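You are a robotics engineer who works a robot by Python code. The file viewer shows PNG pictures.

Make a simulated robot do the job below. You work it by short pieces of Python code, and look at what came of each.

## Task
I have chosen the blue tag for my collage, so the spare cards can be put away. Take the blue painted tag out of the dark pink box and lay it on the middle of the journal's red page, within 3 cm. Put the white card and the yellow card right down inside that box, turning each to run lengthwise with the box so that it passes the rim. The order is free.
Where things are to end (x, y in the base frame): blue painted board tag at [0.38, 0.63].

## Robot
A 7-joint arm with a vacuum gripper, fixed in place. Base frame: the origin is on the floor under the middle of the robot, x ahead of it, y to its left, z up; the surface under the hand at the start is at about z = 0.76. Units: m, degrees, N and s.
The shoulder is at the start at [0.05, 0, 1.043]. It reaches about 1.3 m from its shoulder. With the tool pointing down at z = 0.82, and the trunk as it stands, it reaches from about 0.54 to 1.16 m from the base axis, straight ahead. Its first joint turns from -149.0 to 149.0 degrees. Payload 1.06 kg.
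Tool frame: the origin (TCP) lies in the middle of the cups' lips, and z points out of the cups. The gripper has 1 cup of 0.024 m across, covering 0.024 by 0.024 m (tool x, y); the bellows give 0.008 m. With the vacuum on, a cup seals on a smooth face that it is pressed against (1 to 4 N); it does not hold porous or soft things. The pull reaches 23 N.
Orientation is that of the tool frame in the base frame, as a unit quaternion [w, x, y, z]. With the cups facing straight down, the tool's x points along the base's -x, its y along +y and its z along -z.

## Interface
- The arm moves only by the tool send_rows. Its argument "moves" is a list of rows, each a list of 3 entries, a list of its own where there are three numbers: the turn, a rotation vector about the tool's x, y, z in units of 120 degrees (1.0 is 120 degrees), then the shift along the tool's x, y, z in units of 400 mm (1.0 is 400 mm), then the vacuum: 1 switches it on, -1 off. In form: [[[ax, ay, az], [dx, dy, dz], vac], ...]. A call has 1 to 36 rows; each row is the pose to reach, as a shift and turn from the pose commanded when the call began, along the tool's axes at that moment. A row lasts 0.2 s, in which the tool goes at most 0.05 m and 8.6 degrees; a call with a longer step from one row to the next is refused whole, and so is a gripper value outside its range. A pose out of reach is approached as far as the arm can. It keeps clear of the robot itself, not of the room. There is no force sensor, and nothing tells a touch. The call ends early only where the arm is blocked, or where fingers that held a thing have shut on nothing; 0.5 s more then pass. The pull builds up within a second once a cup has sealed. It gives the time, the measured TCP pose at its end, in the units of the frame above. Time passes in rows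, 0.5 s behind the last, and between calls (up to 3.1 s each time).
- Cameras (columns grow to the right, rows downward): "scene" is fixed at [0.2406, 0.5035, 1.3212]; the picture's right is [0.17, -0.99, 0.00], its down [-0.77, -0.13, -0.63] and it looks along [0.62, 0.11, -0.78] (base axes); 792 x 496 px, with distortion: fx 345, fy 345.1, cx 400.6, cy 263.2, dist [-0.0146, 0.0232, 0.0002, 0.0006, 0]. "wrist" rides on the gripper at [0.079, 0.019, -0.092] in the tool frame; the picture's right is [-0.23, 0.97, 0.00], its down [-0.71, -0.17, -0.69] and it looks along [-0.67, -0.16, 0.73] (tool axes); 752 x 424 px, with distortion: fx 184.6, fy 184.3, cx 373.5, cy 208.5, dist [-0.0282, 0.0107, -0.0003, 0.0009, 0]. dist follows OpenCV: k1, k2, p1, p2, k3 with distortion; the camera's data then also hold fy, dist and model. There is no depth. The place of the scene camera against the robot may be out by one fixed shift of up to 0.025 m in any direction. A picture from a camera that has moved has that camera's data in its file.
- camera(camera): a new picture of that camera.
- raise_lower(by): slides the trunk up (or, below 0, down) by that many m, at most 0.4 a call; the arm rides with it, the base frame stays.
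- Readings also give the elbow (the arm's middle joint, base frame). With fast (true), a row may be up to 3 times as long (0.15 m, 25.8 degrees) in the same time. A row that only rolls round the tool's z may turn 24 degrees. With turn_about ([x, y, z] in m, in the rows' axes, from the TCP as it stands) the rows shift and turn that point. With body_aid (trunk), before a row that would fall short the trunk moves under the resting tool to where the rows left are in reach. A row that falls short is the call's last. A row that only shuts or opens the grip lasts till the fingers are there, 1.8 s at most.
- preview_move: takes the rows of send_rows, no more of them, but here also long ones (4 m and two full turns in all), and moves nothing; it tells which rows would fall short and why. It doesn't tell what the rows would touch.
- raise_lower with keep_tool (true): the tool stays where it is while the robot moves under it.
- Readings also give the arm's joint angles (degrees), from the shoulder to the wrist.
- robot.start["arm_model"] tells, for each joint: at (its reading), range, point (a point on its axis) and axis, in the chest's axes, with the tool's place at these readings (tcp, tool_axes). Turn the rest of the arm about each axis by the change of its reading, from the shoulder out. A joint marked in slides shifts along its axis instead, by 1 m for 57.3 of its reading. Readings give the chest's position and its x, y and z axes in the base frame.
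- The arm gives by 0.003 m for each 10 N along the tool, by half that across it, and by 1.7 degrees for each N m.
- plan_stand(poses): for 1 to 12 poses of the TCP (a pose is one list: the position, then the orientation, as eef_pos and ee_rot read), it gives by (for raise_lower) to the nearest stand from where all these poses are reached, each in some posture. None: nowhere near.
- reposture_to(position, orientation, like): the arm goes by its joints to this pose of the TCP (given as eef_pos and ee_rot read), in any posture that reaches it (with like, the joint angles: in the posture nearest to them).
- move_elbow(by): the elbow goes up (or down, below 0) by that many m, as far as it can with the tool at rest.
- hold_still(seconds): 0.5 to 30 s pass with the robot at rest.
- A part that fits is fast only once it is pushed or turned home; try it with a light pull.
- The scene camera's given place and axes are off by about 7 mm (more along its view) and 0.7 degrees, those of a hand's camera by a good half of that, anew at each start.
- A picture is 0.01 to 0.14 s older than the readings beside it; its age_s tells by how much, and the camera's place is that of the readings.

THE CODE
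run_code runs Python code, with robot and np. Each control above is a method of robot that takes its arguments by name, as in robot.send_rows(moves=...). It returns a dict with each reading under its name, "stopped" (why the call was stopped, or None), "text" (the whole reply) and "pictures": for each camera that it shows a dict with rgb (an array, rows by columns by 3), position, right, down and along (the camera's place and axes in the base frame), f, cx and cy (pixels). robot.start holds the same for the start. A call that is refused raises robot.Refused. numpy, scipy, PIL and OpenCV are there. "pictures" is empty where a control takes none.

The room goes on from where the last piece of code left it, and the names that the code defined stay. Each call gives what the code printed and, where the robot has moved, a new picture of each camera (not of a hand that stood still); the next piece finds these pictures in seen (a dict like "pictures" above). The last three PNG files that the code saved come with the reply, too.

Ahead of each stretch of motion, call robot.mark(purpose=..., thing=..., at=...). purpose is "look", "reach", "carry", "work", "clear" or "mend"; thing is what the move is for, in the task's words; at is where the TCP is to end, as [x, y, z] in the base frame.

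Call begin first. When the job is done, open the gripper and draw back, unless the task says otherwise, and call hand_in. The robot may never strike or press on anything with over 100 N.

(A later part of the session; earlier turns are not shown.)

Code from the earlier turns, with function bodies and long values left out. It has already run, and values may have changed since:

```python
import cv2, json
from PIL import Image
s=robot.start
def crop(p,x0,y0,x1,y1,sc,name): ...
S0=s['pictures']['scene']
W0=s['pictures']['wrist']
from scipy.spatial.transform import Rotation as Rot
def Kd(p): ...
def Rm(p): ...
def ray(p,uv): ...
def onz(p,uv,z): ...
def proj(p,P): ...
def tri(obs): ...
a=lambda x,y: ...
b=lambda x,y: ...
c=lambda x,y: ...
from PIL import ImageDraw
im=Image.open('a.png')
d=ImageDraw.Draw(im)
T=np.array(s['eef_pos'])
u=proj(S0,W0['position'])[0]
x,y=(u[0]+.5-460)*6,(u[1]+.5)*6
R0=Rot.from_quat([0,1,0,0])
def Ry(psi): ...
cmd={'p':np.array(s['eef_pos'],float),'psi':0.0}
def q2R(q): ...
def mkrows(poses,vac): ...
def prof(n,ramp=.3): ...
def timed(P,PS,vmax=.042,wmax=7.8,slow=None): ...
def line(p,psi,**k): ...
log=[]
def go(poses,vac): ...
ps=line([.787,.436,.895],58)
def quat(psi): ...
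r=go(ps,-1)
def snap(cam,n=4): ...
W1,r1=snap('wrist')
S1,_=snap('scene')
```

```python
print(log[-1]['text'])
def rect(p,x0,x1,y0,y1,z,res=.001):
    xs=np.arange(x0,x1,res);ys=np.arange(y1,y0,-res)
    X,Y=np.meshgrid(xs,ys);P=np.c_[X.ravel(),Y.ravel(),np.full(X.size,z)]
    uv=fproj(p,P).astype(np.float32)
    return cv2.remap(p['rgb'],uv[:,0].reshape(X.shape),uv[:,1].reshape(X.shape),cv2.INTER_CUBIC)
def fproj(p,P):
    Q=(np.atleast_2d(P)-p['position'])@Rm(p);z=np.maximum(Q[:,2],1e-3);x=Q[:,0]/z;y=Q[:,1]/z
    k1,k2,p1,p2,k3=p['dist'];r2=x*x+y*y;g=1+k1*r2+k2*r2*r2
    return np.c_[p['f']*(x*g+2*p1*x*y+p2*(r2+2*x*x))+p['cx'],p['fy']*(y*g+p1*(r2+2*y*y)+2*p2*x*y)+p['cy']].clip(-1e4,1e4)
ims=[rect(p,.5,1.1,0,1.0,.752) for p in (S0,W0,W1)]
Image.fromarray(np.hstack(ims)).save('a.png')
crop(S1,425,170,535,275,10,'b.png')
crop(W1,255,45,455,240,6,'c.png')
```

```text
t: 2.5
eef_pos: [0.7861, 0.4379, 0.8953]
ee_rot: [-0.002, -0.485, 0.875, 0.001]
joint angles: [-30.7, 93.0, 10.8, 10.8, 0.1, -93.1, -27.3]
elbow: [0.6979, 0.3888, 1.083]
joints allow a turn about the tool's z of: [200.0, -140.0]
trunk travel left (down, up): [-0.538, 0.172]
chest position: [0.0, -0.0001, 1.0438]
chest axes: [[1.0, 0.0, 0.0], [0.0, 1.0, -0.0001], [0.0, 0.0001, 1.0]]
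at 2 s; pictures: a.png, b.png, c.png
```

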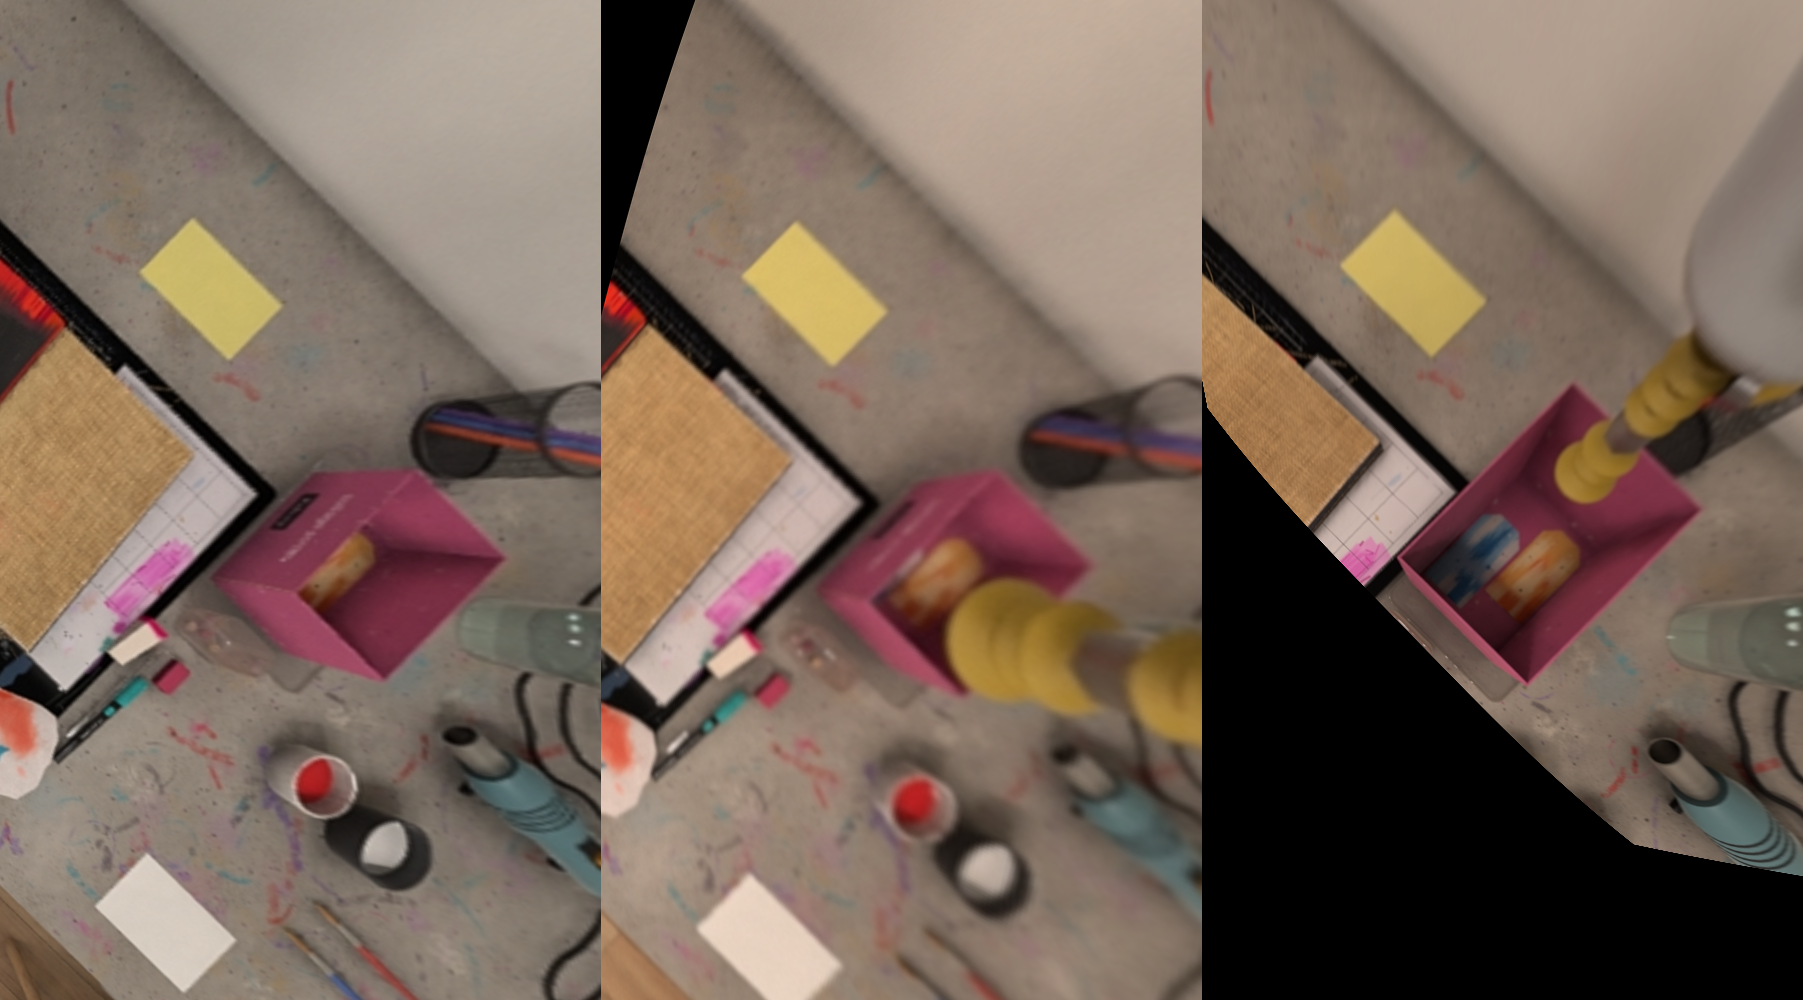

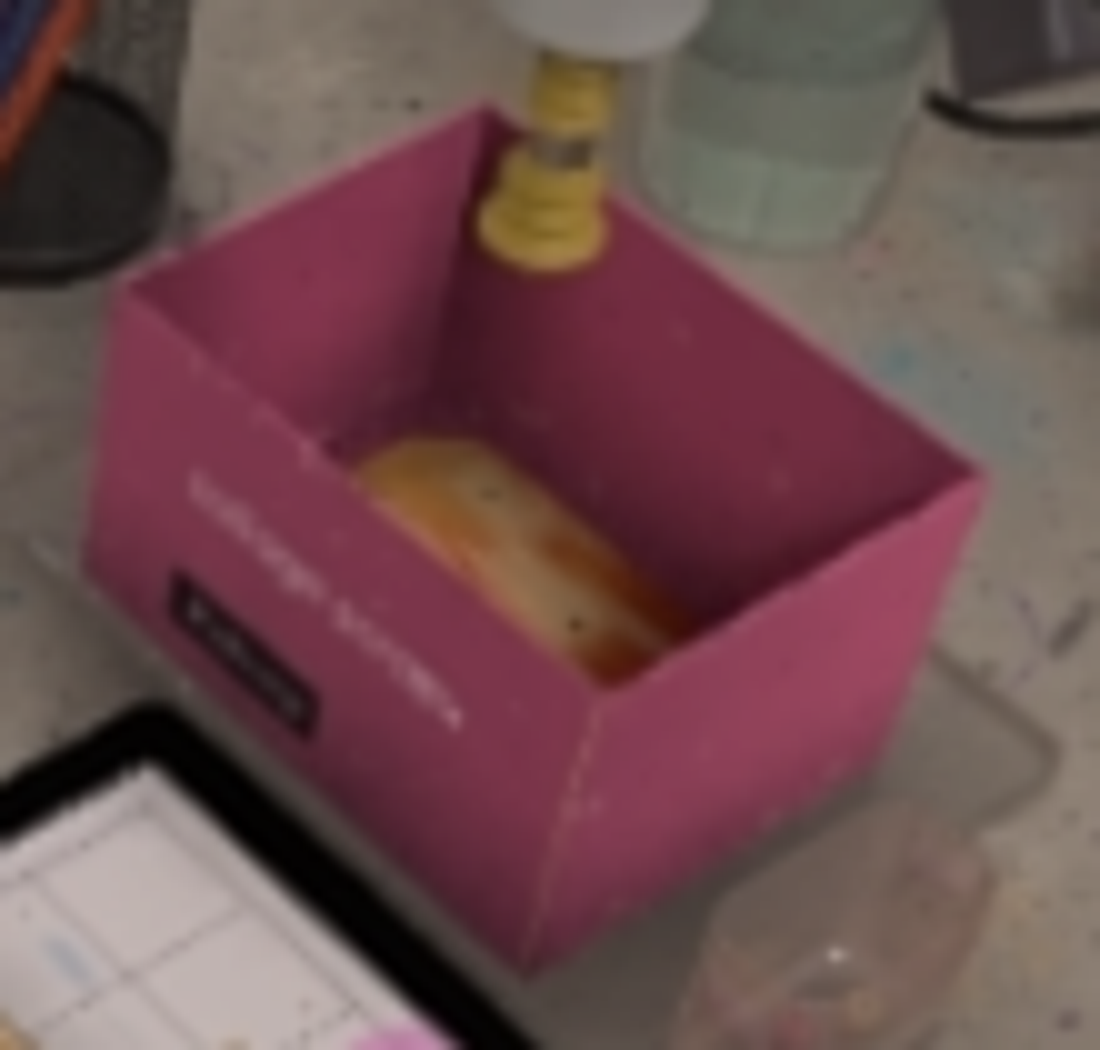

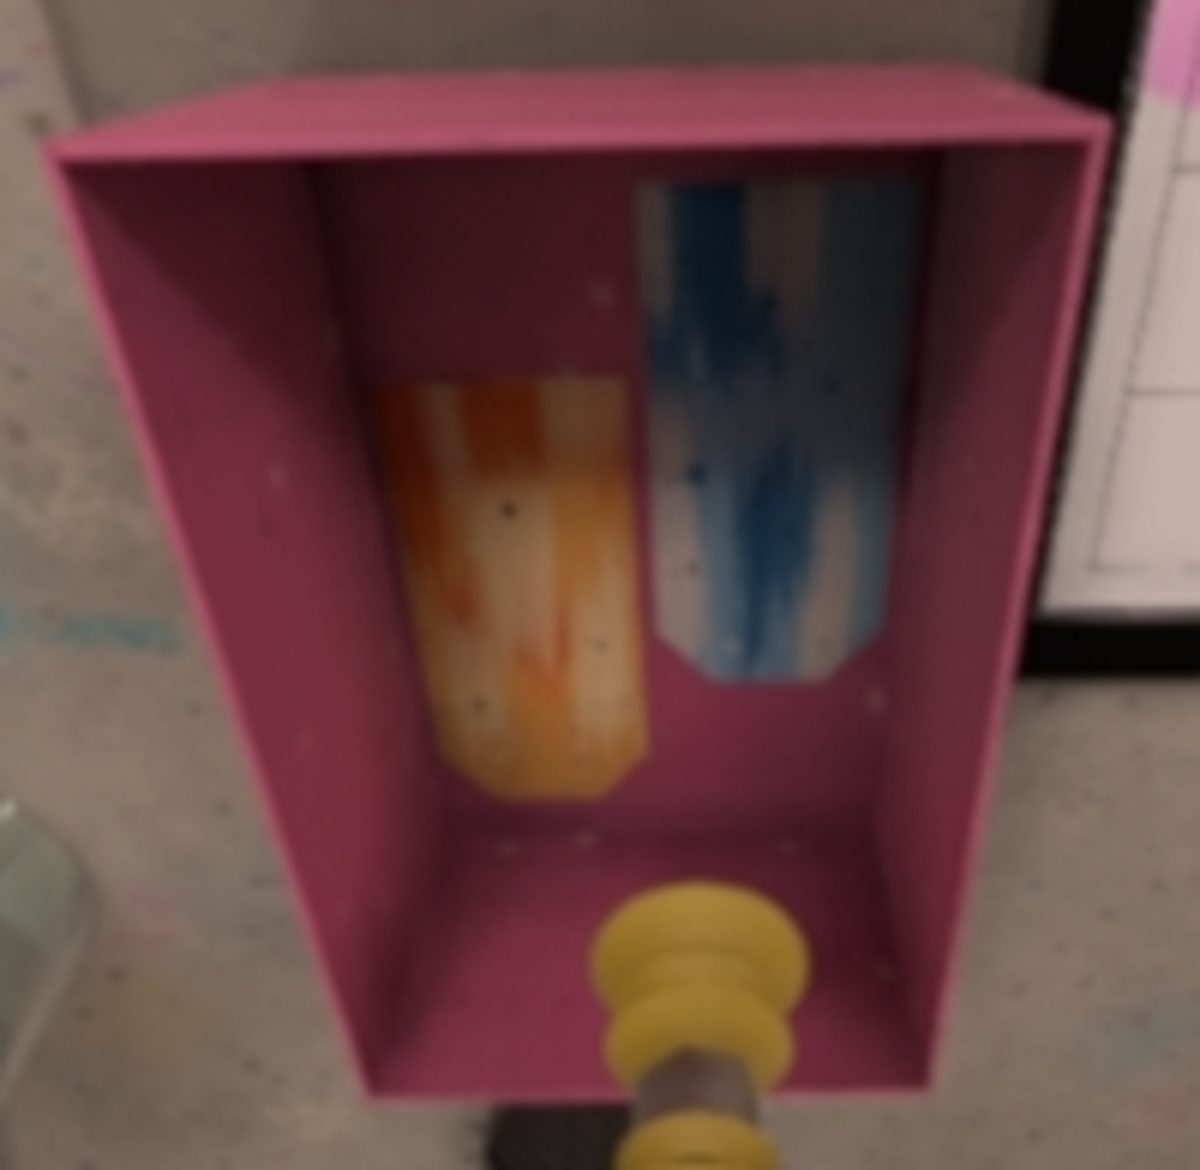

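```python
from scipy.optimize import least_squares
def orth(M): u,_,v=np.linalg.svd(M);return u@v
Rext=R0.as_matrix().T@orth(Rm(W0));text=np.array([.079,.019,-.092])
def toolpose(p):
    Rt=orth(Rm(p))@Rext.T;return p['position']-Rt@text,Rt
print(toolpose(W0)[0],toolpose(W1)[0])
cmd['p']=cmd['p']+[-.0006,.0022,0]
def hp(im):
    f=im.astype(np.float32);return cv2.GaussianBlur(f,(0,0),1.5)-cv2.GaussianBlur(f,(0,0),8)
# table mask in the scene picture (2x coordinates)
tm=np.zeros((992,1584),np.uint8)
for poly in [[(150,660),(780,385),(850,420),(840,480),(330,770),(290,720),(150,770)],[(1060,420),(1150,415),(1100,480),(1110,530),(1180,530),(1250,460),(1240,400),(1330,380),(1520,490),(1290,810),(1220,800),(1230,720),(1170,670),(1080,580),(1065,500)],[(1290,810),(1140,970),(1040,960),(900,970),(1060,830),(1200,835)]]:
    cv2.fillPoly(tm,[np.array(poly)],1)
def match(pa,pb,z,box=(.3,1.15,-.15,1.2),half=22,sr=26,step=18,thr=.7,maskcam=None,mask=None):
    x0,x1,y0,y1=box;A=hp(rect(pa,x0,x1,y0,y1,z));B=hp(rect(pb,x0,x1,y0,y1,z));out=[]
    mask=tm if mask is None else mask
    for j in range(half+sr,A.shape[0]-half-sr,step):
        for i in range(half+sr,A.shape[1]-half-sr,step):
            P=np.array([x0+i*.001,y1-j*.001,z]);C=P+np.array([[1,1,0],[1,-1,0],[-1,1,0],[-1,-1,0],[0,0,0]])*half*.001
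            u=(fproj(maskcam or S0,C)*2).astype(int)
            if (u<0).any() or (u[:,0]>=1584).any() or (u[:,1]>=992).any() or not mask[u[:,1],u[:,0]].all():continue
            ok=True
            for p in (pa,pb):
                v=fproj(p,C);h,w=p['rgb'].shape[:2]
                if (v<2).any() or (v[:,0]>w-3).any() or (v[:,1]>h-3).any():ok=False
            if not ok:continue
            m=cv2.matchTemplate(B[j-half-sr:j+half+sr+1,i-half-sr:i+half+sr+1],A[j-half:j+half+1,i-half:i+half+1],cv2.TM_CCOEFF_NORMED)
            jj,ii=np.unravel_index(m.argmax(),m.shape)
            if m.max()<thr or min(jj,ii)<1 or max(jj,ii)>2*sr-1:continue
            g=np.array([m[jj,ii+1]-m[jj,ii-1],m[jj+1,ii]-m[jj-1,ii]])/2
            hxy=(m[jj+1,ii+1]+m[jj-1,ii-1]-m[jj+1,ii-1]-m[jj-1,ii+1])/4
            H=np.array([[m[jj,ii+1]+m[jj,ii-1]-2*m[jj,ii],hxy],[hxy,m[jj+1,ii]+m[jj-1,ii]-2*m[jj,ii]]]);ev=np.linalg.eigvalsh(-H)
            if ev[0]<.2*ev[1]:continue
            dd=np.array([ii-sr,jj-sr])-np.linalg.solve(H,g)
            out.append((fproj(pa,P)[0],fproj(pb,P+[dd[0]*.001,-dd[1]*.001,0])[0]))
    return np.array(out)
V={'S':S0,'W0':W0,'W1':W1}
M={('S','W0'):match(S0,W0,.752),('S','W1'):match(S0,W1,.752),('W0','W1'):match(W0,W1,.752)}
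print({k:len(v) for k,v in M.items()})
sb=lambda x,y:(425+x/10-.5,170+y/10-.5)
wc=lambda x,y:(255+x/6-.5,45+y/6-.5)
w0=lambda x,y:(340+x/10-.5,140+y/10-.5)
PT={'rimNL':{'S':sb(113,288),'W1':wc(934,1095),'W0':w0(820,540)},'rimFL':{'S':sb(487,98),'W1':wc(366,1105),'W0':w0(568,795)},'rimFR':{'S':sb(992,473),'W1':wc(44,145),'W0':w0(112,592)},'rimNR':{'S':sb(600,700),'W1':wc(1113,121)},
'botNR':{'S':sb(528,982),'W1':wc(958,63),'W0':w0(325,118)},'botFR':{'S':sb(875,768),'W1':wc(278,77)},'botNL':{'S':sb(80,568),'W0':w0(752,345)},
'dot1':{'S':sb(576,623),'W1':wc(509,510)},'dot2':{'S':sb(492,493),'W1':wc(479,706)},'burlap':{'S':c(836,532),'W0':b(882,287),'W1':c(1003,266)},'grid':{'S':sb(130,974),'W1':c(946,219)}}
CUPS=[('W0',(460+268/6-.5,912/6-.5)),('W1',sb(543,230))]
def cams(x,names):
    C={}
    p=dict(V['S']);R=Rot.from_rotvec(x[3:6]).as_matrix()@orth(Rm(p));p['position']=V['S']['position']+x[:3];p['right'],p['down'],p['along']=R.T;C['S']=p
    Re=Rot.from_rotvec(x[9:12]).as_matrix()@Rext;te=text+x[6:9]
    for i,n in enumerate(names):
        t,Rt=toolpose(V[n]);e=x[13+6*i:19+6*i];t=t+e[:3];Rt=Rot.from_rotvec(e[3:]).as_matrix()@Rt
        p=dict(V[n]);p['position']=t+Rt@te;p['right'],p['down'],p['along']=(Rt@Re).T;p['tcp']=t;p['Rt']=Rt;C[n]=p
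    p=dict(W0);p['position']=te;p['right'],p['down'],p['along']=Re.T;C['T']=p
    return C
def rays(p,uv):
    K,d=Kd(p);n=cv2.undistortPointsIter(np.array(uv,float).reshape(-1,1,2),K,d,None,None,(3,50,1e-10))[:,0]
    return np.c_[n,np.ones(len(n))]@Rm(p).T
def onzs(p,uv,z):
    v=rays(p,uv);return p['position']+v*((z-p['position'][2])/v[:,2])[:,None]
th=np.linspace(0,2*np.pi,360);circ=np.c_[.012*np.cos(th),.012*np.sin(th),0*th]
def BA(verbose=True):
    global CC,XX,PP,ZT
    names=[n for n in V if n!='S'];n0=13+6*len(names);keys=list(PT)
    x=np.zeros(n0+3*len(keys));x[12]=.752
    for i,k in enumerate(keys): x[n0+3*i:n0+3*i+3]=tri([(V[n],u) for n,u in PT[k].items()])[0]
    def rob(r): return np.sign(r)*np.sqrt(4*np.log1p(r*r/4))
    def f(x,parts=False):
        C=cams(x,names);r=[x[:3]/.014,x[3:6]/np.radians(.6),x[6:9]/.003,x[9:12]/np.radians(.35)];D={}
        for i in range(len(names)): e=x[13+6*i:19+6*i];r+=[e[:3]/.0006,e[3:]/np.radians(.08)]
        for (A,B),m in M.items():
            if len(m)==0:continue
            e=fproj(C[B],onzs(C[A],m[:,0],x[12]))-m[:,1];D[A,B]=np.median(np.abs(e));r.append(rob(e.ravel()/.35)*.6)
        for i,k in enumerate(keys):
            for n,u in PT[k].items(): e=fproj(C[n],x[n0+3*i:n0+3*i+3])[0]-u;D[k,n]=e.round(1);r.append(rob(e/.5))
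        for n,u in CUPS: e=fproj(C['S'],C[n]['tcp'])[0]-u;D['cup',n]=e.round(1);r.append(e/.6)
        u=fproj(C['T'],circ);e=np.array([u[:,0].min()-wc(591,0)[0],u[:,0].max()-wc(810,0)[0],u[:,1].min()-wc(0,881)[1]]);D['cupw']=e;r.append(e/[.4,.4,.8])
        return D if parts else np.concatenate(r)
    o=least_squares(f,x,x_scale=.001);x=o.x;sd=np.sqrt(np.diag(np.linalg.inv(o.jac.T@o.jac)))
    CC=cams(x,names);XX=x;ZT=x[12];PP={k:x[n0+3*i:n0+3*i+3] for i,k in enumerate(keys)}
    print('scene',x[:3],np.degrees(x[3:6]),'wrist',x[6:9],np.degrees(x[9:12]),'table',x[12],sd[12])
    for i,k in enumerate(keys):print(k,PP[k],sd[n0+3*i:n0+3*i+3])
    if verbose:print(f(x,True))
BA()
```

```text
[0.5739 0.4489 1.1243] [0.786 0.438 0.895]
{('S', 'W0'): 181, ('S', 'W1'): 136, ('W0', 'W1'): 88}
scene [-0.0054  0.0015  0.0155] [-0.4872  0.2617 -0.1989] wrist [ 0.0029  0.0016 -0.001 ] [-0.1989 -0.0038 -0.2354] table 0.7591429423194126 0.001162630739450703
rimNL [0.8092 0.5228 0.848 ] [0.0012 0.0011 0.0015]
rimFL [0.8869 0.4461 0.8491] [0.0024 0.0012 0.0021]
rimFR [0.7827 0.3404 0.8483] [0.0014 0.001  0.0023]
rimNR [0.7049 0.4169 0.8485] [0.0009 0.0007 0.0015]
botNR [0.7055 0.4159 0.7615] [0.0009 0.0007 0.0018]
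botFR [0.7843 0.3387 0.7562] [0.0014 0.001  0.0026]
botNL [0.7944 0.5215 0.7768] [0.0062 0.0014 0.0072]
dot1 [0.8112 0.4081 0.7627] [0.0016 0.0009 0.0027]
dot2 [0.8497 0.4296 0.7644] [0.0021 0.0011 0.0029]
burlap [0.6777 0.5407 0.7756] [0.0009 0.0009 0.0015]
grid [0.6884 0.4989 0.766 ] [0.0009 0.0009 0.0017]
{('S', 'W0'): np.float64(0.0803415453484746), ('S', 'W1'): np.float64(0.10145227116801436), ('W0', 'W1'): np.float64(0.0811693386339698), ('rimNL', 'S'): array([-0. , -0.3]), ('rimNL', 'W1'): array([ 0.1, -0.4]), ('rimNL', 'W0'): array([0.2, 0.6]), ('rimFL', 'S'): array([ 0.1, -0.1]), ('rimFL', 'W1'): array([ 0.1, -0.2]), ('rimFL', 'W0'): array([0.2, 0.4]), ('rimFR', 'S'): array([-0.2,  0.1]), ('rimFR', 'W1'): array([ 0., -0.]), ('rimFR', 'W0'): array([-0.2,  0.4]), ('rimNR', 'S'): array([0.5, 0.3]), ('rimNR', 'W1'): array([0.1, 0.1]), ('botNR', 'S'): array([ 0. , -0.3]), ('botNR', 'W1'): array([-0. ,  0.1]), ('botNR', 'W0'): array([-0.2, -0.6]), ('botFR', 'S'): array([0.5, 0.1]), ('botFR', 'W1'): array([0.1, 0.1]), ('botNL', 'S'): array([0.4, 0.2]), ('botNL', 'W0'): array([1.3, 0.1]), ('dot1', 'S'): array([0.1, 0.1]), ('dot1', 'W1'): array([0. , 0.1]), ('dot2', 'S'): array([-0.1, -0.1]), ('dot2', 'W1'): array([-0. , -0.1]), ('burlap', 'S'): array([-0. , -0.1]), ('burlap', 'W0'): array([0.2, 0.1]), ('burlap', 'W1'): array([-0. , -0.2]), ('grid', 'S'): array([0.2, 0.2]), ('grid', 'W1'): array([0. , 0.1]), ('cup', 'W0'): array([-0.6, -0.4]), ('cup', 'W1'): array([ 0.9, -0.3]), 'cupw': array([ 0.5684, -0.5904, -0.1274])}
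at 2 s; pictures: none, as the robot has not moved
```

```python
def intool(p,w,rgb):
    q=dict(p);Rt=w['Rt'];q['position']=Rt.T@(p['position']-w['tcp']);q['right'],q['down'],q['along']=(Rt.T@Rm(p)).T;q['rgb']=rgb;return q
T0=intool(CC['S'],CC['W0'],S0['rgb']);T1=intool(CC['S'],CC['W1'],S1['rgb']);TW=CC['T']
BC=np.mean([PP[k] for k in ('rimNL','rimFL','rimFR','rimNR')],0);U=PP['rimNL']+PP['rimFL']-PP['rimFR']-PP['rimNR'];U[2]=0;U/=np.linalg.norm(U);Vv=np.array([-U[1],U[0],0])
bx=lambda P:np.array([(P-BC)@U,(P-BC)@Vv,P[2]])
print(BC,np.degrees(np.arctan2(U[1],U[0])))
for n,u in dict(i1=(64,164),i2=(1090,140),o1=(44,145),o2=(1113,121),o3=(934,1095),o4=(366,1105)).items():print(n,bx(onz(CC['W1'],wc(*u),.8485)))
for n,u in dict(b1=(636,182),b2=(924,177),b3=(884,632),b4=(826,682),b5=(715,682),b6=(658,636),or1=(372,384),or2=(626,378),or3=(648,750),or4=(600,798),or5=(495,798),or6=(442,753),fl=(445,830),fr=(878,828),fe=(942,155),fe2=(310,165)).items():print(n,bx(onz(CC['W1'],wc(*u),.765)))
def gam(p,g=.6): return (255*(p['rgb']/255.)**g).astype(np.uint8)
crop(gam(S1),450,120,560,210,11,'a.png');crop(gam(W1),260,180,490,424,4.5,'b.png');crop(gam(S0),480,20,600,165,8,'c.png')
print(T0['position'],T1['position'])
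```

```text
[0.7959 0.4315 0.8485] 45.42659020421054
i1 [-0.0726 -0.0531  0.8485]
i2 [-0.0729  0.0525  0.8485]
o1 [-0.0742 -0.0545  0.8485]
o2 [-0.0744  0.0545  0.8485]
o3 [0.0745 0.0544 0.8485]
o4 [ 0.0753 -0.0551  0.8485]
b1 [-0.0601  0.0014  0.765 ]
b2 [-0.0601  0.0492  0.765 ]
b3 [0.02   0.0497 0.765 ]
b4 [0.0316 0.038  0.765 ]
b5 [0.0312 0.0135 0.765 ]
b6 [0.0202 0.0014 0.765 ]
or1 [-0.0303 -0.0491  0.765 ]
or2 [-0.0303 -0.0022  0.765 ]
or3 [ 0.0481 -0.0022  0.765 ]
or4 [ 0.0611 -0.0144  0.765 ]
or5 [ 0.0606 -0.0395  0.765 ]
or6 [ 0.048 -0.05   0.765]
fl [ 0.0696 -0.0531  0.765 ]
fr [0.0709 0.0528 0.765 ]
fe [-0.0631  0.0518  0.765 ]
fe2 [-0.0634 -0.0521  0.765 ]
[ 0.3387  0.0558 -0.2126] [ 0.2373  0.5042 -0.4384]
at 2 s; pictures: a.png, b.png, c.png
```

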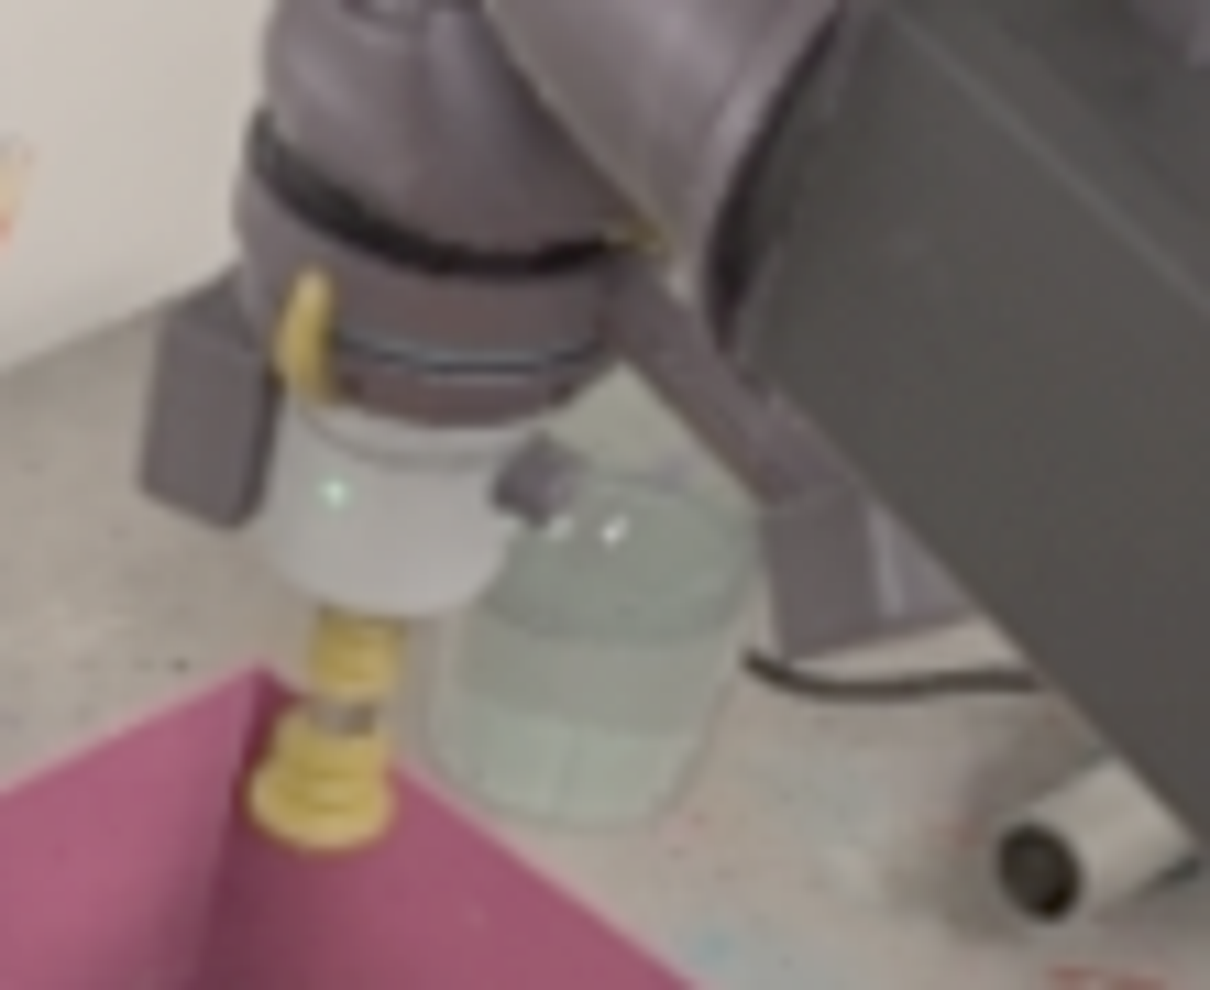

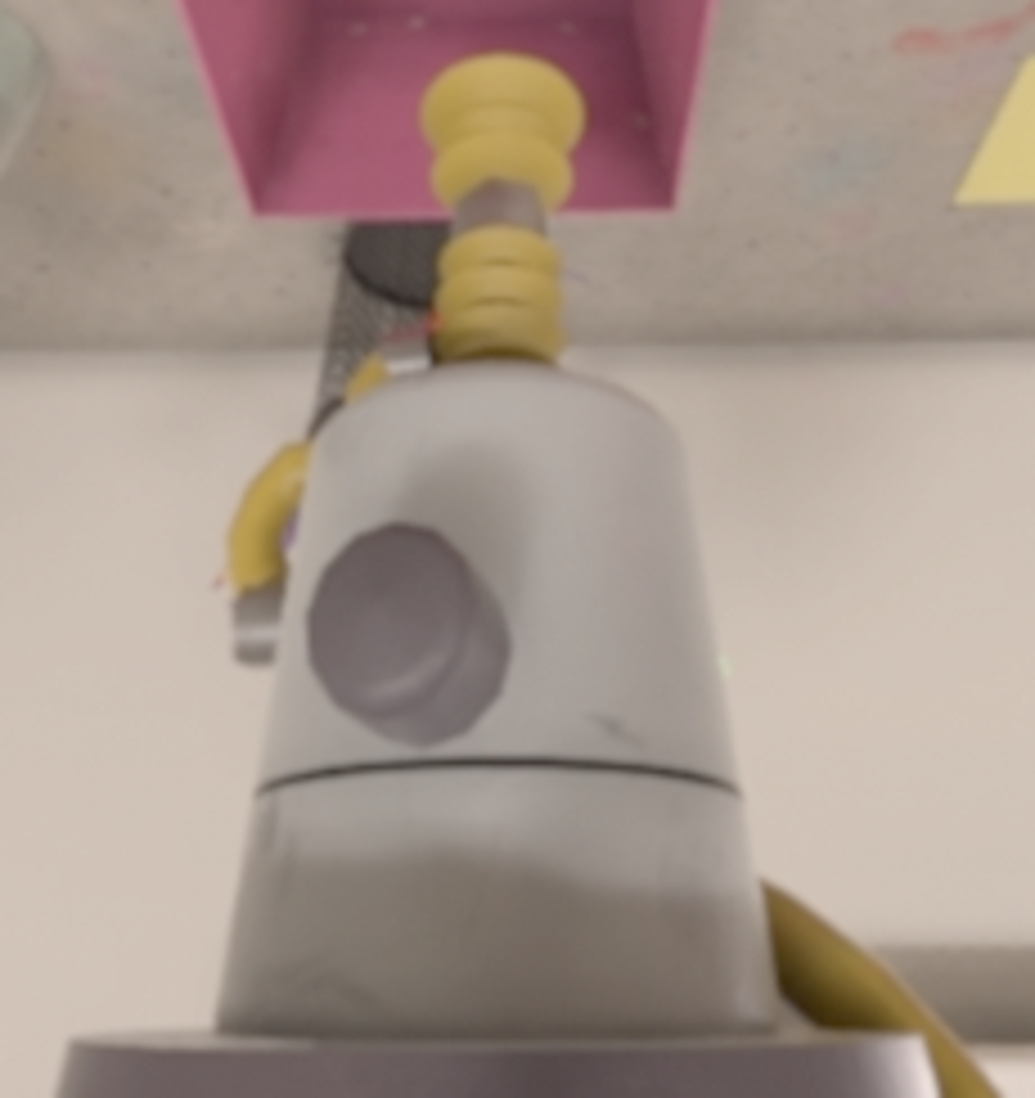

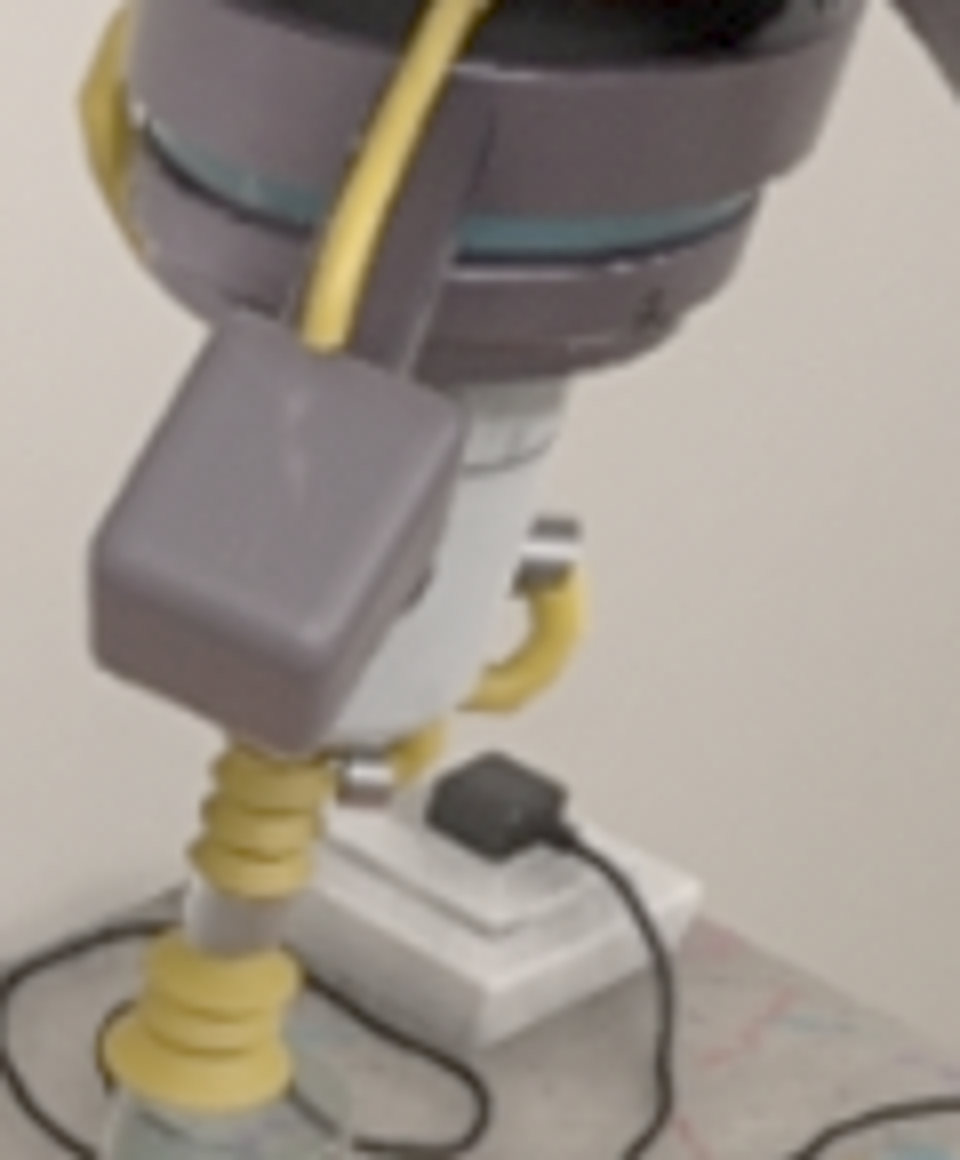

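```python
t1=lambda x,y:(450+x/11-.5,120+y/11-.5)
tw=lambda x,y:(260+x/4.5-.5,180+y/4.5-.5)
t0=lambda x,y:(480+x/8-.5,20+y/8-.5)
def axd(p,uv):
    o,v=ray(p,uv);t=-(o[:2]@v[:2])/(v[:2]@v[:2]);X=o+t*v;return round(np.hypot(*X[:2]),4),round(-X[2],4)
print('body r',axd(TW,tw(312,440)),axd(TW,tw(682,440)),axd(TW,tw(217,1025)),axd(TW,tw(782,1020)),axd(T1,t1(262,555)),axd(T1,t1(503,570)),axd(T0,t0(548,465)))
print('flange',axd(TW,tw(72,1040)),axd(TW,tw(922,1035)),axd(T0,t0(735,285)),axd(T0,t0(680,330)),axd(T0,t0(812,160)))
print('fitting',tri([(TW,tw(255,633)),(T0,t0(552,550))]),'hose',tri([(TW,tw(230,540)),(T0,t0(584,630))]))
print('knob',tri([(TW,tw(392,617)),(T1,t1(560,485))]),'led',tri([(TW,tw(725,665)),(T1,t1(335,492))]))
print('cam low corner',tri([(T0,t0(92,665)),(T1,t1(780,660))]), tri([(T0,t0(90,550)),(T1,t1(905,622))]))
def ony(p,uv,y):o,v=ray(p,uv);return o+v*(y-o[1])/v[1]
for y in (.008,.013):
    print('block',[ony(T1,t1(*u),y) for u in [(140,485),(238,528),(165,322),(270,360)]])
```

```text
body r (np.float64(0.0195), np.float64(0.0538)) (np.float64(0.0189), np.float64(0.0535)) (np.float64(0.0189), np.float64(0.0944)) (np.float64(0.0195), np.float64(0.0942)) (np.float64(0.0207), np.float64(0.0483)) (np.float64(0.0187), np.float64(0.0536)) (np.float64(0.0201), np.float64(0.0788))
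flange (np.float64(0.0276), np.float64(0.0949)) (np.float64(0.028), np.float64(0.0948)) (np.float64(0.0322), np.float64(0.0988)) (np.float64(0.0285), np.float64(0.0939)) (np.float64(0.0349), np.float64(0.1104))
fitting (array([ 0.0014, -0.0236, -0.0688]), [np.float64(0.0001241200157872788), np.float64(0.000124120015787262)]) hose (array([-0.0032, -0.0313, -0.058 ]), [np.float64(1.463754395077614e-05), np.float64(1.4637543950755999e-05)])
knob (array([ 0.0254, -0.0012, -0.0764]), [np.float64(0.0008281300560422149), np.float64(0.000828130056042172)]) led (array([-0.0027,  0.0195, -0.0732]), [np.float64(0.00018924891310023433), np.float64(0.0001892489131002121)])
cam low corner (array([ 0.0799,  0.0313, -0.089 ]), [np.float64(0.00035978115447881336), np.float64(0.00035978115447880176)]) (array([ 0.0965,  0.0351, -0.1065]), [np.float64(0.00028662338580866), np.float64(0.00028662338580863115)])
block [array([-0.0449,  0.008 , -0.049 ]), array([-0.0247,  0.008 , -0.0499]), array([-0.0454,  0.008 , -0.0805]), array([-0.0249,  0.008 , -0.0824])]
block [array([-0.042 ,  0.013 , -0.0529]), array([-0.0221,  0.013 , -0.0538]), array([-0.0426,  0.013 , -0.0841]), array([-0.0222,  0.013 , -0.086 ])]
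at 2 s; pictures: none, as the robot has not moved
```

```python
def B2W(u,v,z): P=BC+u*U+v*Vv;P[2]=z;return P
ss=lambda t:(lambda x:x*x*(3-2*x))(np.clip(t,0,1))
def descend(p,psi,frac=.55,**k):
    t=np.linspace(0,1,200);P=np.zeros((200,3));w=1-(1-np.clip(t/frac,0,1))**2
    P[:,:2]=cmd['p'][:2]+w[:,None]*(p[:2]-cmd['p'][:2]);P[:,2]=cmd['p'][2]+t*(p[2]-cmd['p'][2])
    return timed(P,cmd['psi']+w*(psi-cmd['psi']),**k)
tgt=B2W(-.015,.023,.787)
robot.mark(purpose='reach',thing='blue painted tag',at=[float(tgt[0]),float(tgt[1]),.763])
r=go(descend(tgt,50,vmax=.028),-1)
W2,_=snap('wrist');S2,_=snap('scene');print(toolpose(W2)[0],tgt)
crop(gam(W2),150,0,560,330,3,'a.png');crop(gam(S2),410,130,560,280,7,'b.png')
```

```text
rows 7 stopped None pos [0.7702, 0.4372, 0.7862] err [ 0.0012  0.0002 -0.0008] roterr [-0.0969  0.2077  0.3107] q [-31.2, 85.6, 10.5, 10.5, 0.0, -85.8, -19.1] chest [0.0, -0.0, 1.0438] t 4.2
[0.7692 0.4371 0.7872] [0.769 0.437 0.787]
at 4 s; pictures: scene, wrist, a.png, b.png
```

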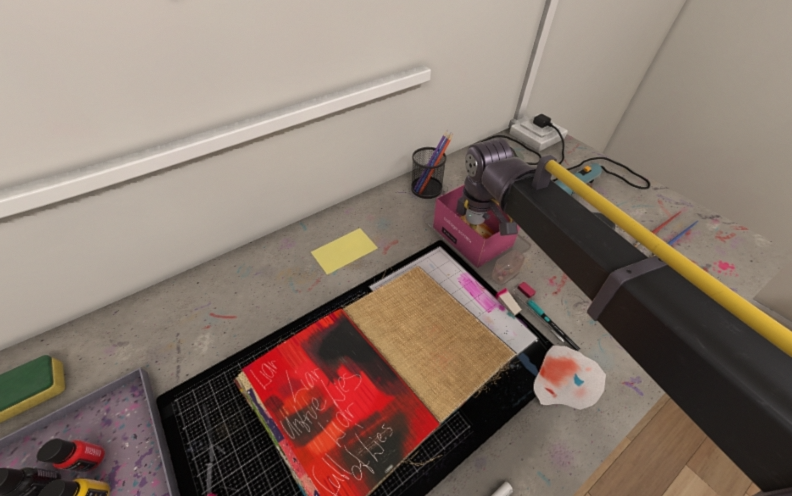

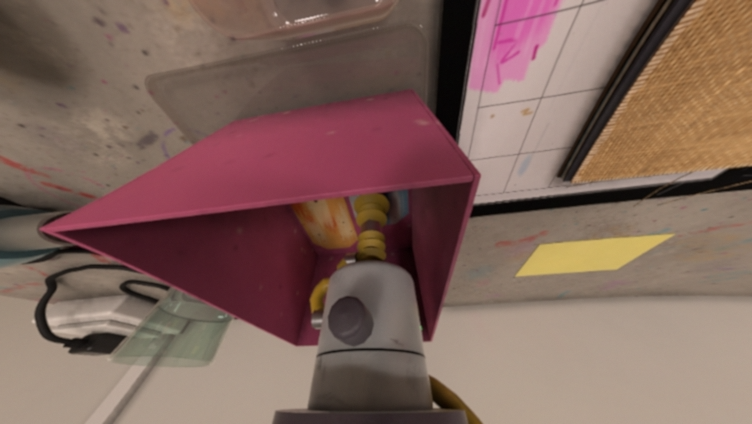

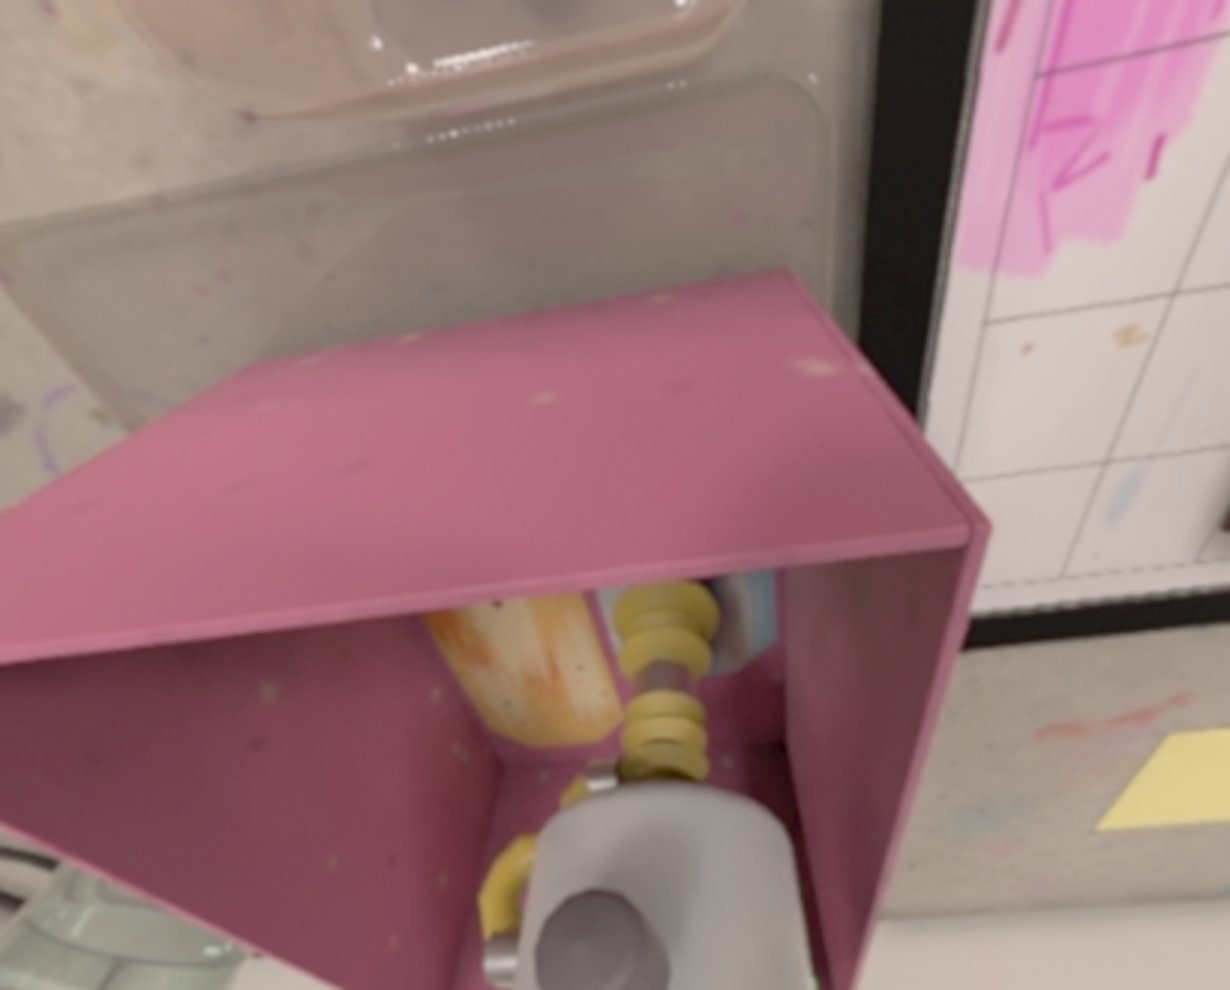

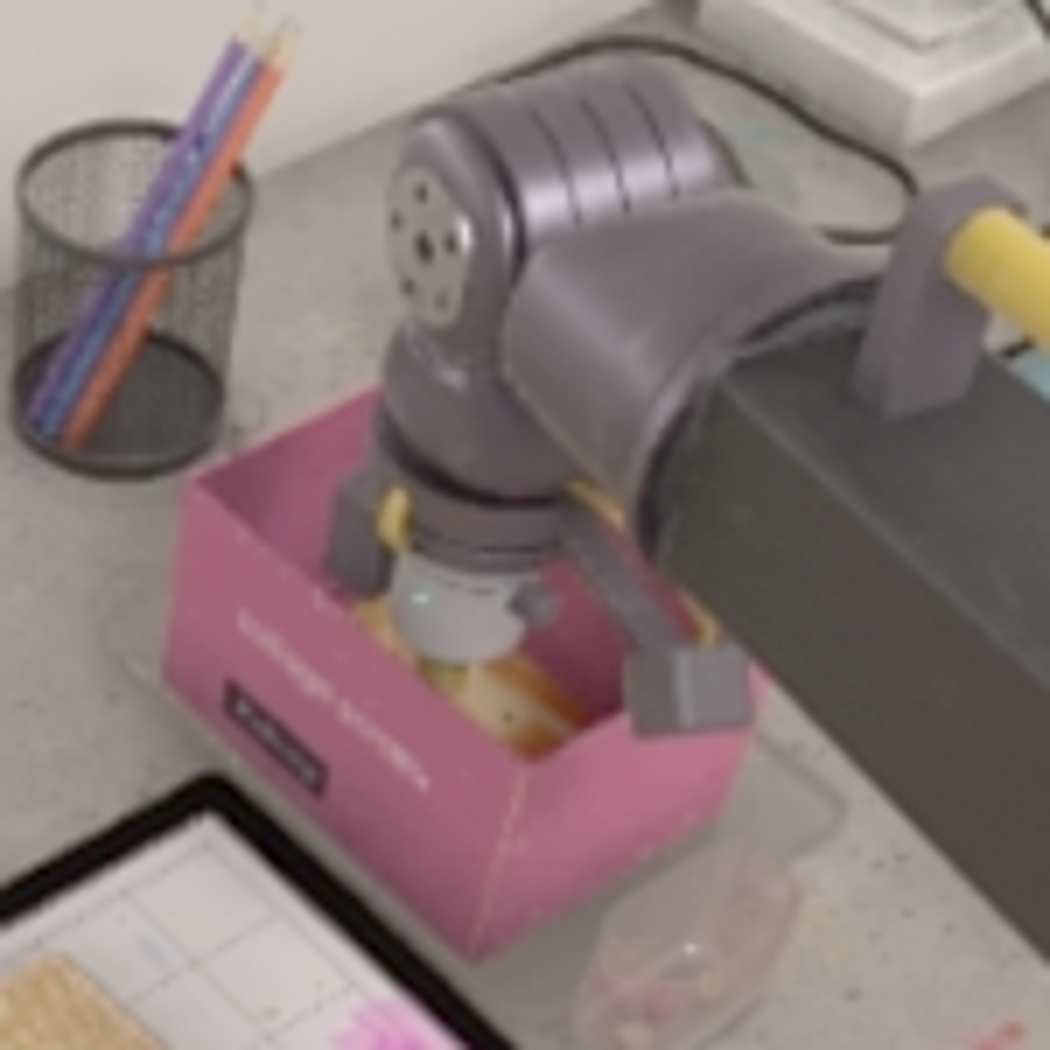

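```python
V['W2']=W2
w2=lambda x,y:(150+x/3-.5,y/3-.5)
def fix(p):
    t,Rt=toolpose(p);q=dict(p);Re=Rot.from_rotvec(XX[9:12]).as_matrix()@Rext;q['position']=t+Rt@(text+XX[6:9]);q['right'],q['down'],q['along']=(Rt@Re).T;q['tcp']=t;q['Rt']=Rt;return q
F2=fix(W2)
for k in PP: print(k,(fproj(F2,PP[k])[0]+.5-[150,0])*3)
def darkdot(p,uv,r=2):
    g=cv2.resize(p['rgb'].astype(np.float32).sum(2),None,fx=10,fy=10,interpolation=cv2.INTER_CUBIC);x,y=int((uv[0]+.5)*10),int((uv[1]+.5)*10)
    g=g[y-80:y+80,x-80:x+80];g=cv2.GaussianBlur(g,(0,0),5)-cv2.GaussianBlur(g,(0,0),14);w=g[80-10*r:80+10*r,80-10*r:80+10*r];j,i=np.unravel_index(w.argmin(),w.shape);return ((x-10*r+i+.5)/10-.5,(y-10*r+j+.5)/10-.5)
PT['dot1']['W2']=w2(498,603);PT['dot2']['W2']=darkdot(W2,w2(504,705),1)
PT['dot3']={'W1':darkdot(W1,wc(600,644),1),'W2':darkdot(W2,w2(580,668),1)}
for k in('dot1','dot2'):PT[k]['W1']=darkdot(W1,PT[k]['W1'],1);PT[k]['S']=darkdot(S1,PT[k]['S'],1)
PT['rimNR']['W2']=w2(992,524);PT['botNR']['W2']=w2(790,268);PT['grid']['W2']=w2(1108,462);PT['rimFR']['W2']=(39.5,229.5)
PT['grid2']={'W2':w2(1175,294),'W1':c(969,145)};PT['burlap']['W2']=(570.5,182.5)
PT.pop('botNL')
M['S','W2']=match(CC['S'],F2,ZT,sr=8,thr=.75);M['W1','W2']=match(CC['W1'],F2,ZT,sr=8,thr=.8)
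print({k:len(v) for k,v in M.items()})
BA()
print([ (n,CC[n]['tcp']) for n in ('W0','W1','W2')])
crop(gam(W2),280,170,440,270,8,'a.png')
```

```text
rimNL [ 842.4238 1022.0417]
rimFL [ 433.5959 1041.4207]
rimFR [-336.9337  685.373 ]
rimNR [983.1952 526.0333]
botNR [779.3787 267.4019]
botFR [252.7355 356.6318]
botNL [826.1172 755.3521]
dot1 [493.1977 601.7666]
dot2 [503.0242 705.2689]
burlap [1256.5274  548.2498]
grid [1101.7392  462.1089]
{('S', 'W0'): 181, ('S', 'W1'): 136, ('W0', 'W1'): 88, ('S', 'W2'): 45, ('W1', 'W2'): 48}
scene [-0.0048  0.001   0.015 ] [-0.4311  0.2772 -0.163 ] wrist [ 0.0029  0.0014 -0.0007] [-0.2543 -0.051  -0.2512] table 0.7599843319304576 0.0009525289978175275
rimNL [0.8087 0.5232 0.8483] [0.0011 0.0011 0.0014]
rimFL [0.8861 0.4466 0.8494] [0.0023 0.0012 0.0021]
rimFR [0.7821 0.3411 0.8487] [0.001  0.0007 0.001 ]
rimNR [0.7052 0.4169 0.8479] [0.0008 0.0006 0.001 ]
botNR [0.7051 0.4166 0.7624] [0.0008 0.0006 0.0016]
botFR [0.7838 0.3395 0.7566] [0.0013 0.0009 0.0025]
dot1 [0.8108 0.4088 0.7631] [0.0013 0.0008 0.0017]
dot2 [0.8496 0.4302 0.7636] [0.0016 0.0009 0.0017]
burlap [0.6776 0.5411 0.776 ] [0.0007 0.0008 0.0011]
grid [0.6882 0.4993 0.7661] [0.0007 0.0009 0.0013]
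dot3 [0.8194 0.4404 0.7638] [0.0015 0.001  0.0019]
grid2 [0.6648 0.4755 0.7653] [0.001  0.0015 0.0023]
{('S', 'W0'): np.float64(0.08633174273110455), ('S', 'W1'): np.float64(0.1105801639014885), ('W0', 'W1'): np.float64(0.09476047863083181), ('S', 'W2'): np.float64(0.31919279509062903), ('W1', 'W2'): np.float64(0.18576772850784096), ('rimNL', 'S'): array([-0. , -0.3]), ('rimNL', 'W1'): array([ 0.1, -0.4]), ('rimNL', 'W0'): array([0.3, 0.6]), ('rimFL', 'S'): array([ 0.1, -0.1]), ('rimFL', 'W1'): array([ 0.1, -0.2]), ('rimFL', 'W0'): array([0.3, 0.4]), ('rimFR', 'S'): array([-0.2,  0.1]), ('rimFR', 'W1'): array([-0.1, -0.2]), ('rimFR', 'W0'): array([-0.1,  0.4]), ('rimFR', 'W2'): array([0. , 0.1]), ('rimNR', 'S'): array([0.7, 0.4]), ('rimNR', 'W1'): array([-1.7,  0.2]), ('rimNR', 'W2'): array([ 0.2, -0. ]), ('botNR', 'S'): array([-0. , -0.4]), ('botNR', 'W1'): array([0.2, 0.2]), ('botNR', 'W0'): array([-0.2, -0.5]), ('botNR', 'W2'): array([-0.1, -0.1]), ('botFR', 'S'): array([0.5, 0.1]), ('botFR', 'W1'): array([0.1, 0.1]), ('dot1', 'S'): array([ 0.2, -0.1]), ('dot1', 'W1'): array([-0.,  0.]), ('dot1', 'W2'): array([ 0.1, -0. ]), ('dot2', 'S'): array([-0. , -0.1]), ('dot2', 'W1'): array([-0.3, -0.1]), ('dot2', 'W2'): array([0.2, 0.1]), ('burlap', 'S'): array([-0.1, -0.1]), ('burlap', 'W0'): array([0.3, 0.2]), ('burlap', 'W1'): array([-0.3, -0. ]), ('burlap', 'W2'): array([ 0.1, -0.1]), ('grid', 'S'): array([0.1, 0.2]), ('grid', 'W1'): array([-0.2,  0.1]), ('grid', 'W2'): array([ 0.1, -0. ]), ('dot3', 'W1'): array([-0.1, -0.1]), ('dot3', 'W2'): array([0.1, 0. ]), ('grid2', 'W2'): array([ 0.2, -0.2]), ('grid2', 'W1'): array([-0.4,  0.3]), ('cup', 'W0'): array([-0.5, -0.3]), ('cup', 'W1'): array([ 0.9, -0.3]), 'cupw': array([ 0.562 , -0.5373, -0.0527])}
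[('W0', array([0.5736, 0.4491, 1.1237])), ('W1', array([0.7856, 0.4383, 0.8956])), ('W2', array([0.7698, 0.4365, 0.7871]))]
at 4 s; pictures: a.png
```

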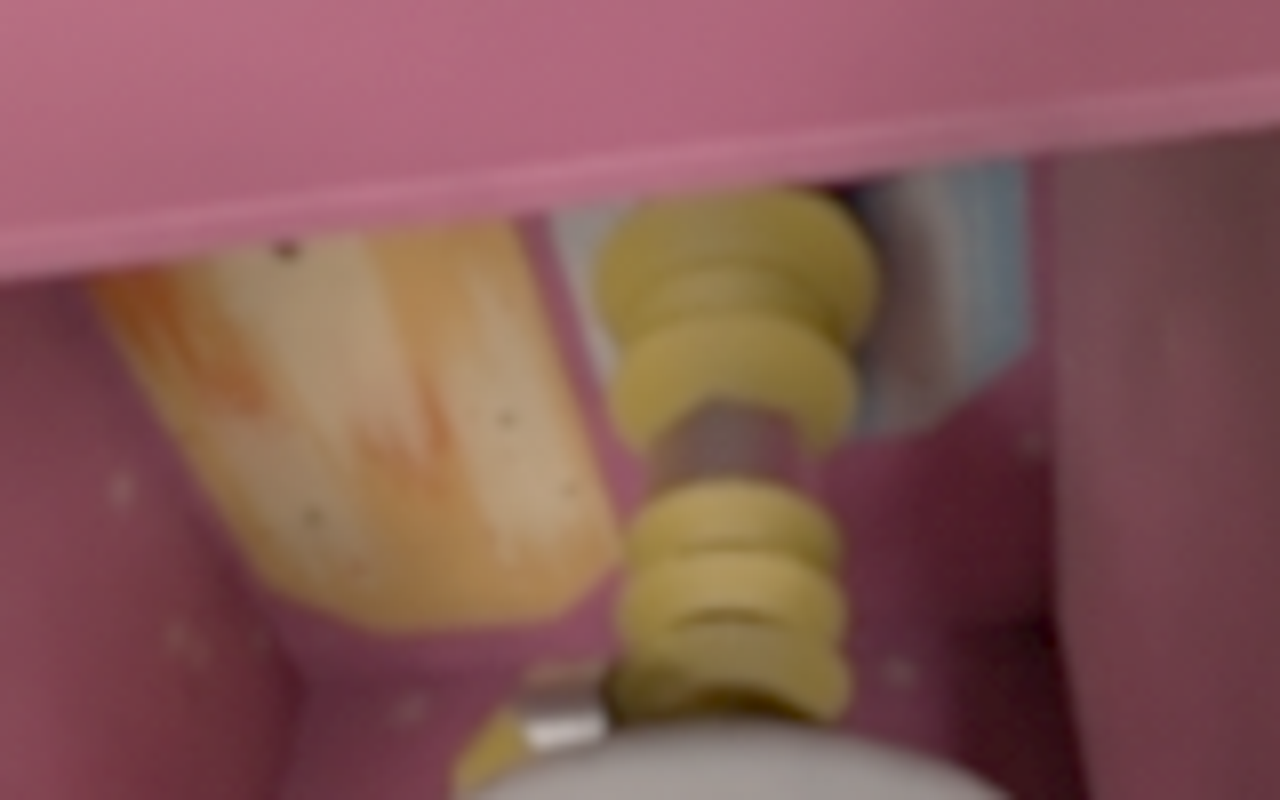

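```python
p=cmd['p'].copy();p[2]=.761
ps=line(p,50,vmax=.012);ps+= [ps[-1]]*2
r=go(ps,[-1]*(len(ps)-3)+[1]*3);print(r['text'])
W3,_=snap('wrist');S3,_=snap('scene');print(toolpose(W3)[0])
crop(gam(S3),410,130,560,280,7,'b.png')
```

```text
rows 6 stopped None pos [0.7694, 0.4363, 0.7626] err [ 0.0004 -0.0007  0.0016] roterr [ 0.007   0.2562 -0.2016] q [-31.2, 84.0, 10.5, 10.5, 0.0, -84.2, -18.6] chest [-0.0002, -0.0002, 1.0439] t 5.5
t: 5.5
eef_pos: [0.7694, 0.4363, 0.7626]
ee_rot: [-0.002, -0.421, 0.907, 0.001]
joint angles: [-31.2, 84.0, 10.5, 10.5, 0.0, -84.2, -18.6]
elbow: [0.6826, 0.3838, 0.9667]
joints allow a turn about the tool's z of: [190.0, -150.0]
trunk travel left (down, up): [-0.538, 0.172]
chest position: [-0.0002, -0.0002, 1.0439]
chest axes: [[1.0, 0.0, 0.0002], [0.0, 1.0, 0.0], [-0.0002, 0.0, 1.0]]
[0.7686 0.4364 0.7625]
at 6 s; pictures: scene, wrist, b.png
```

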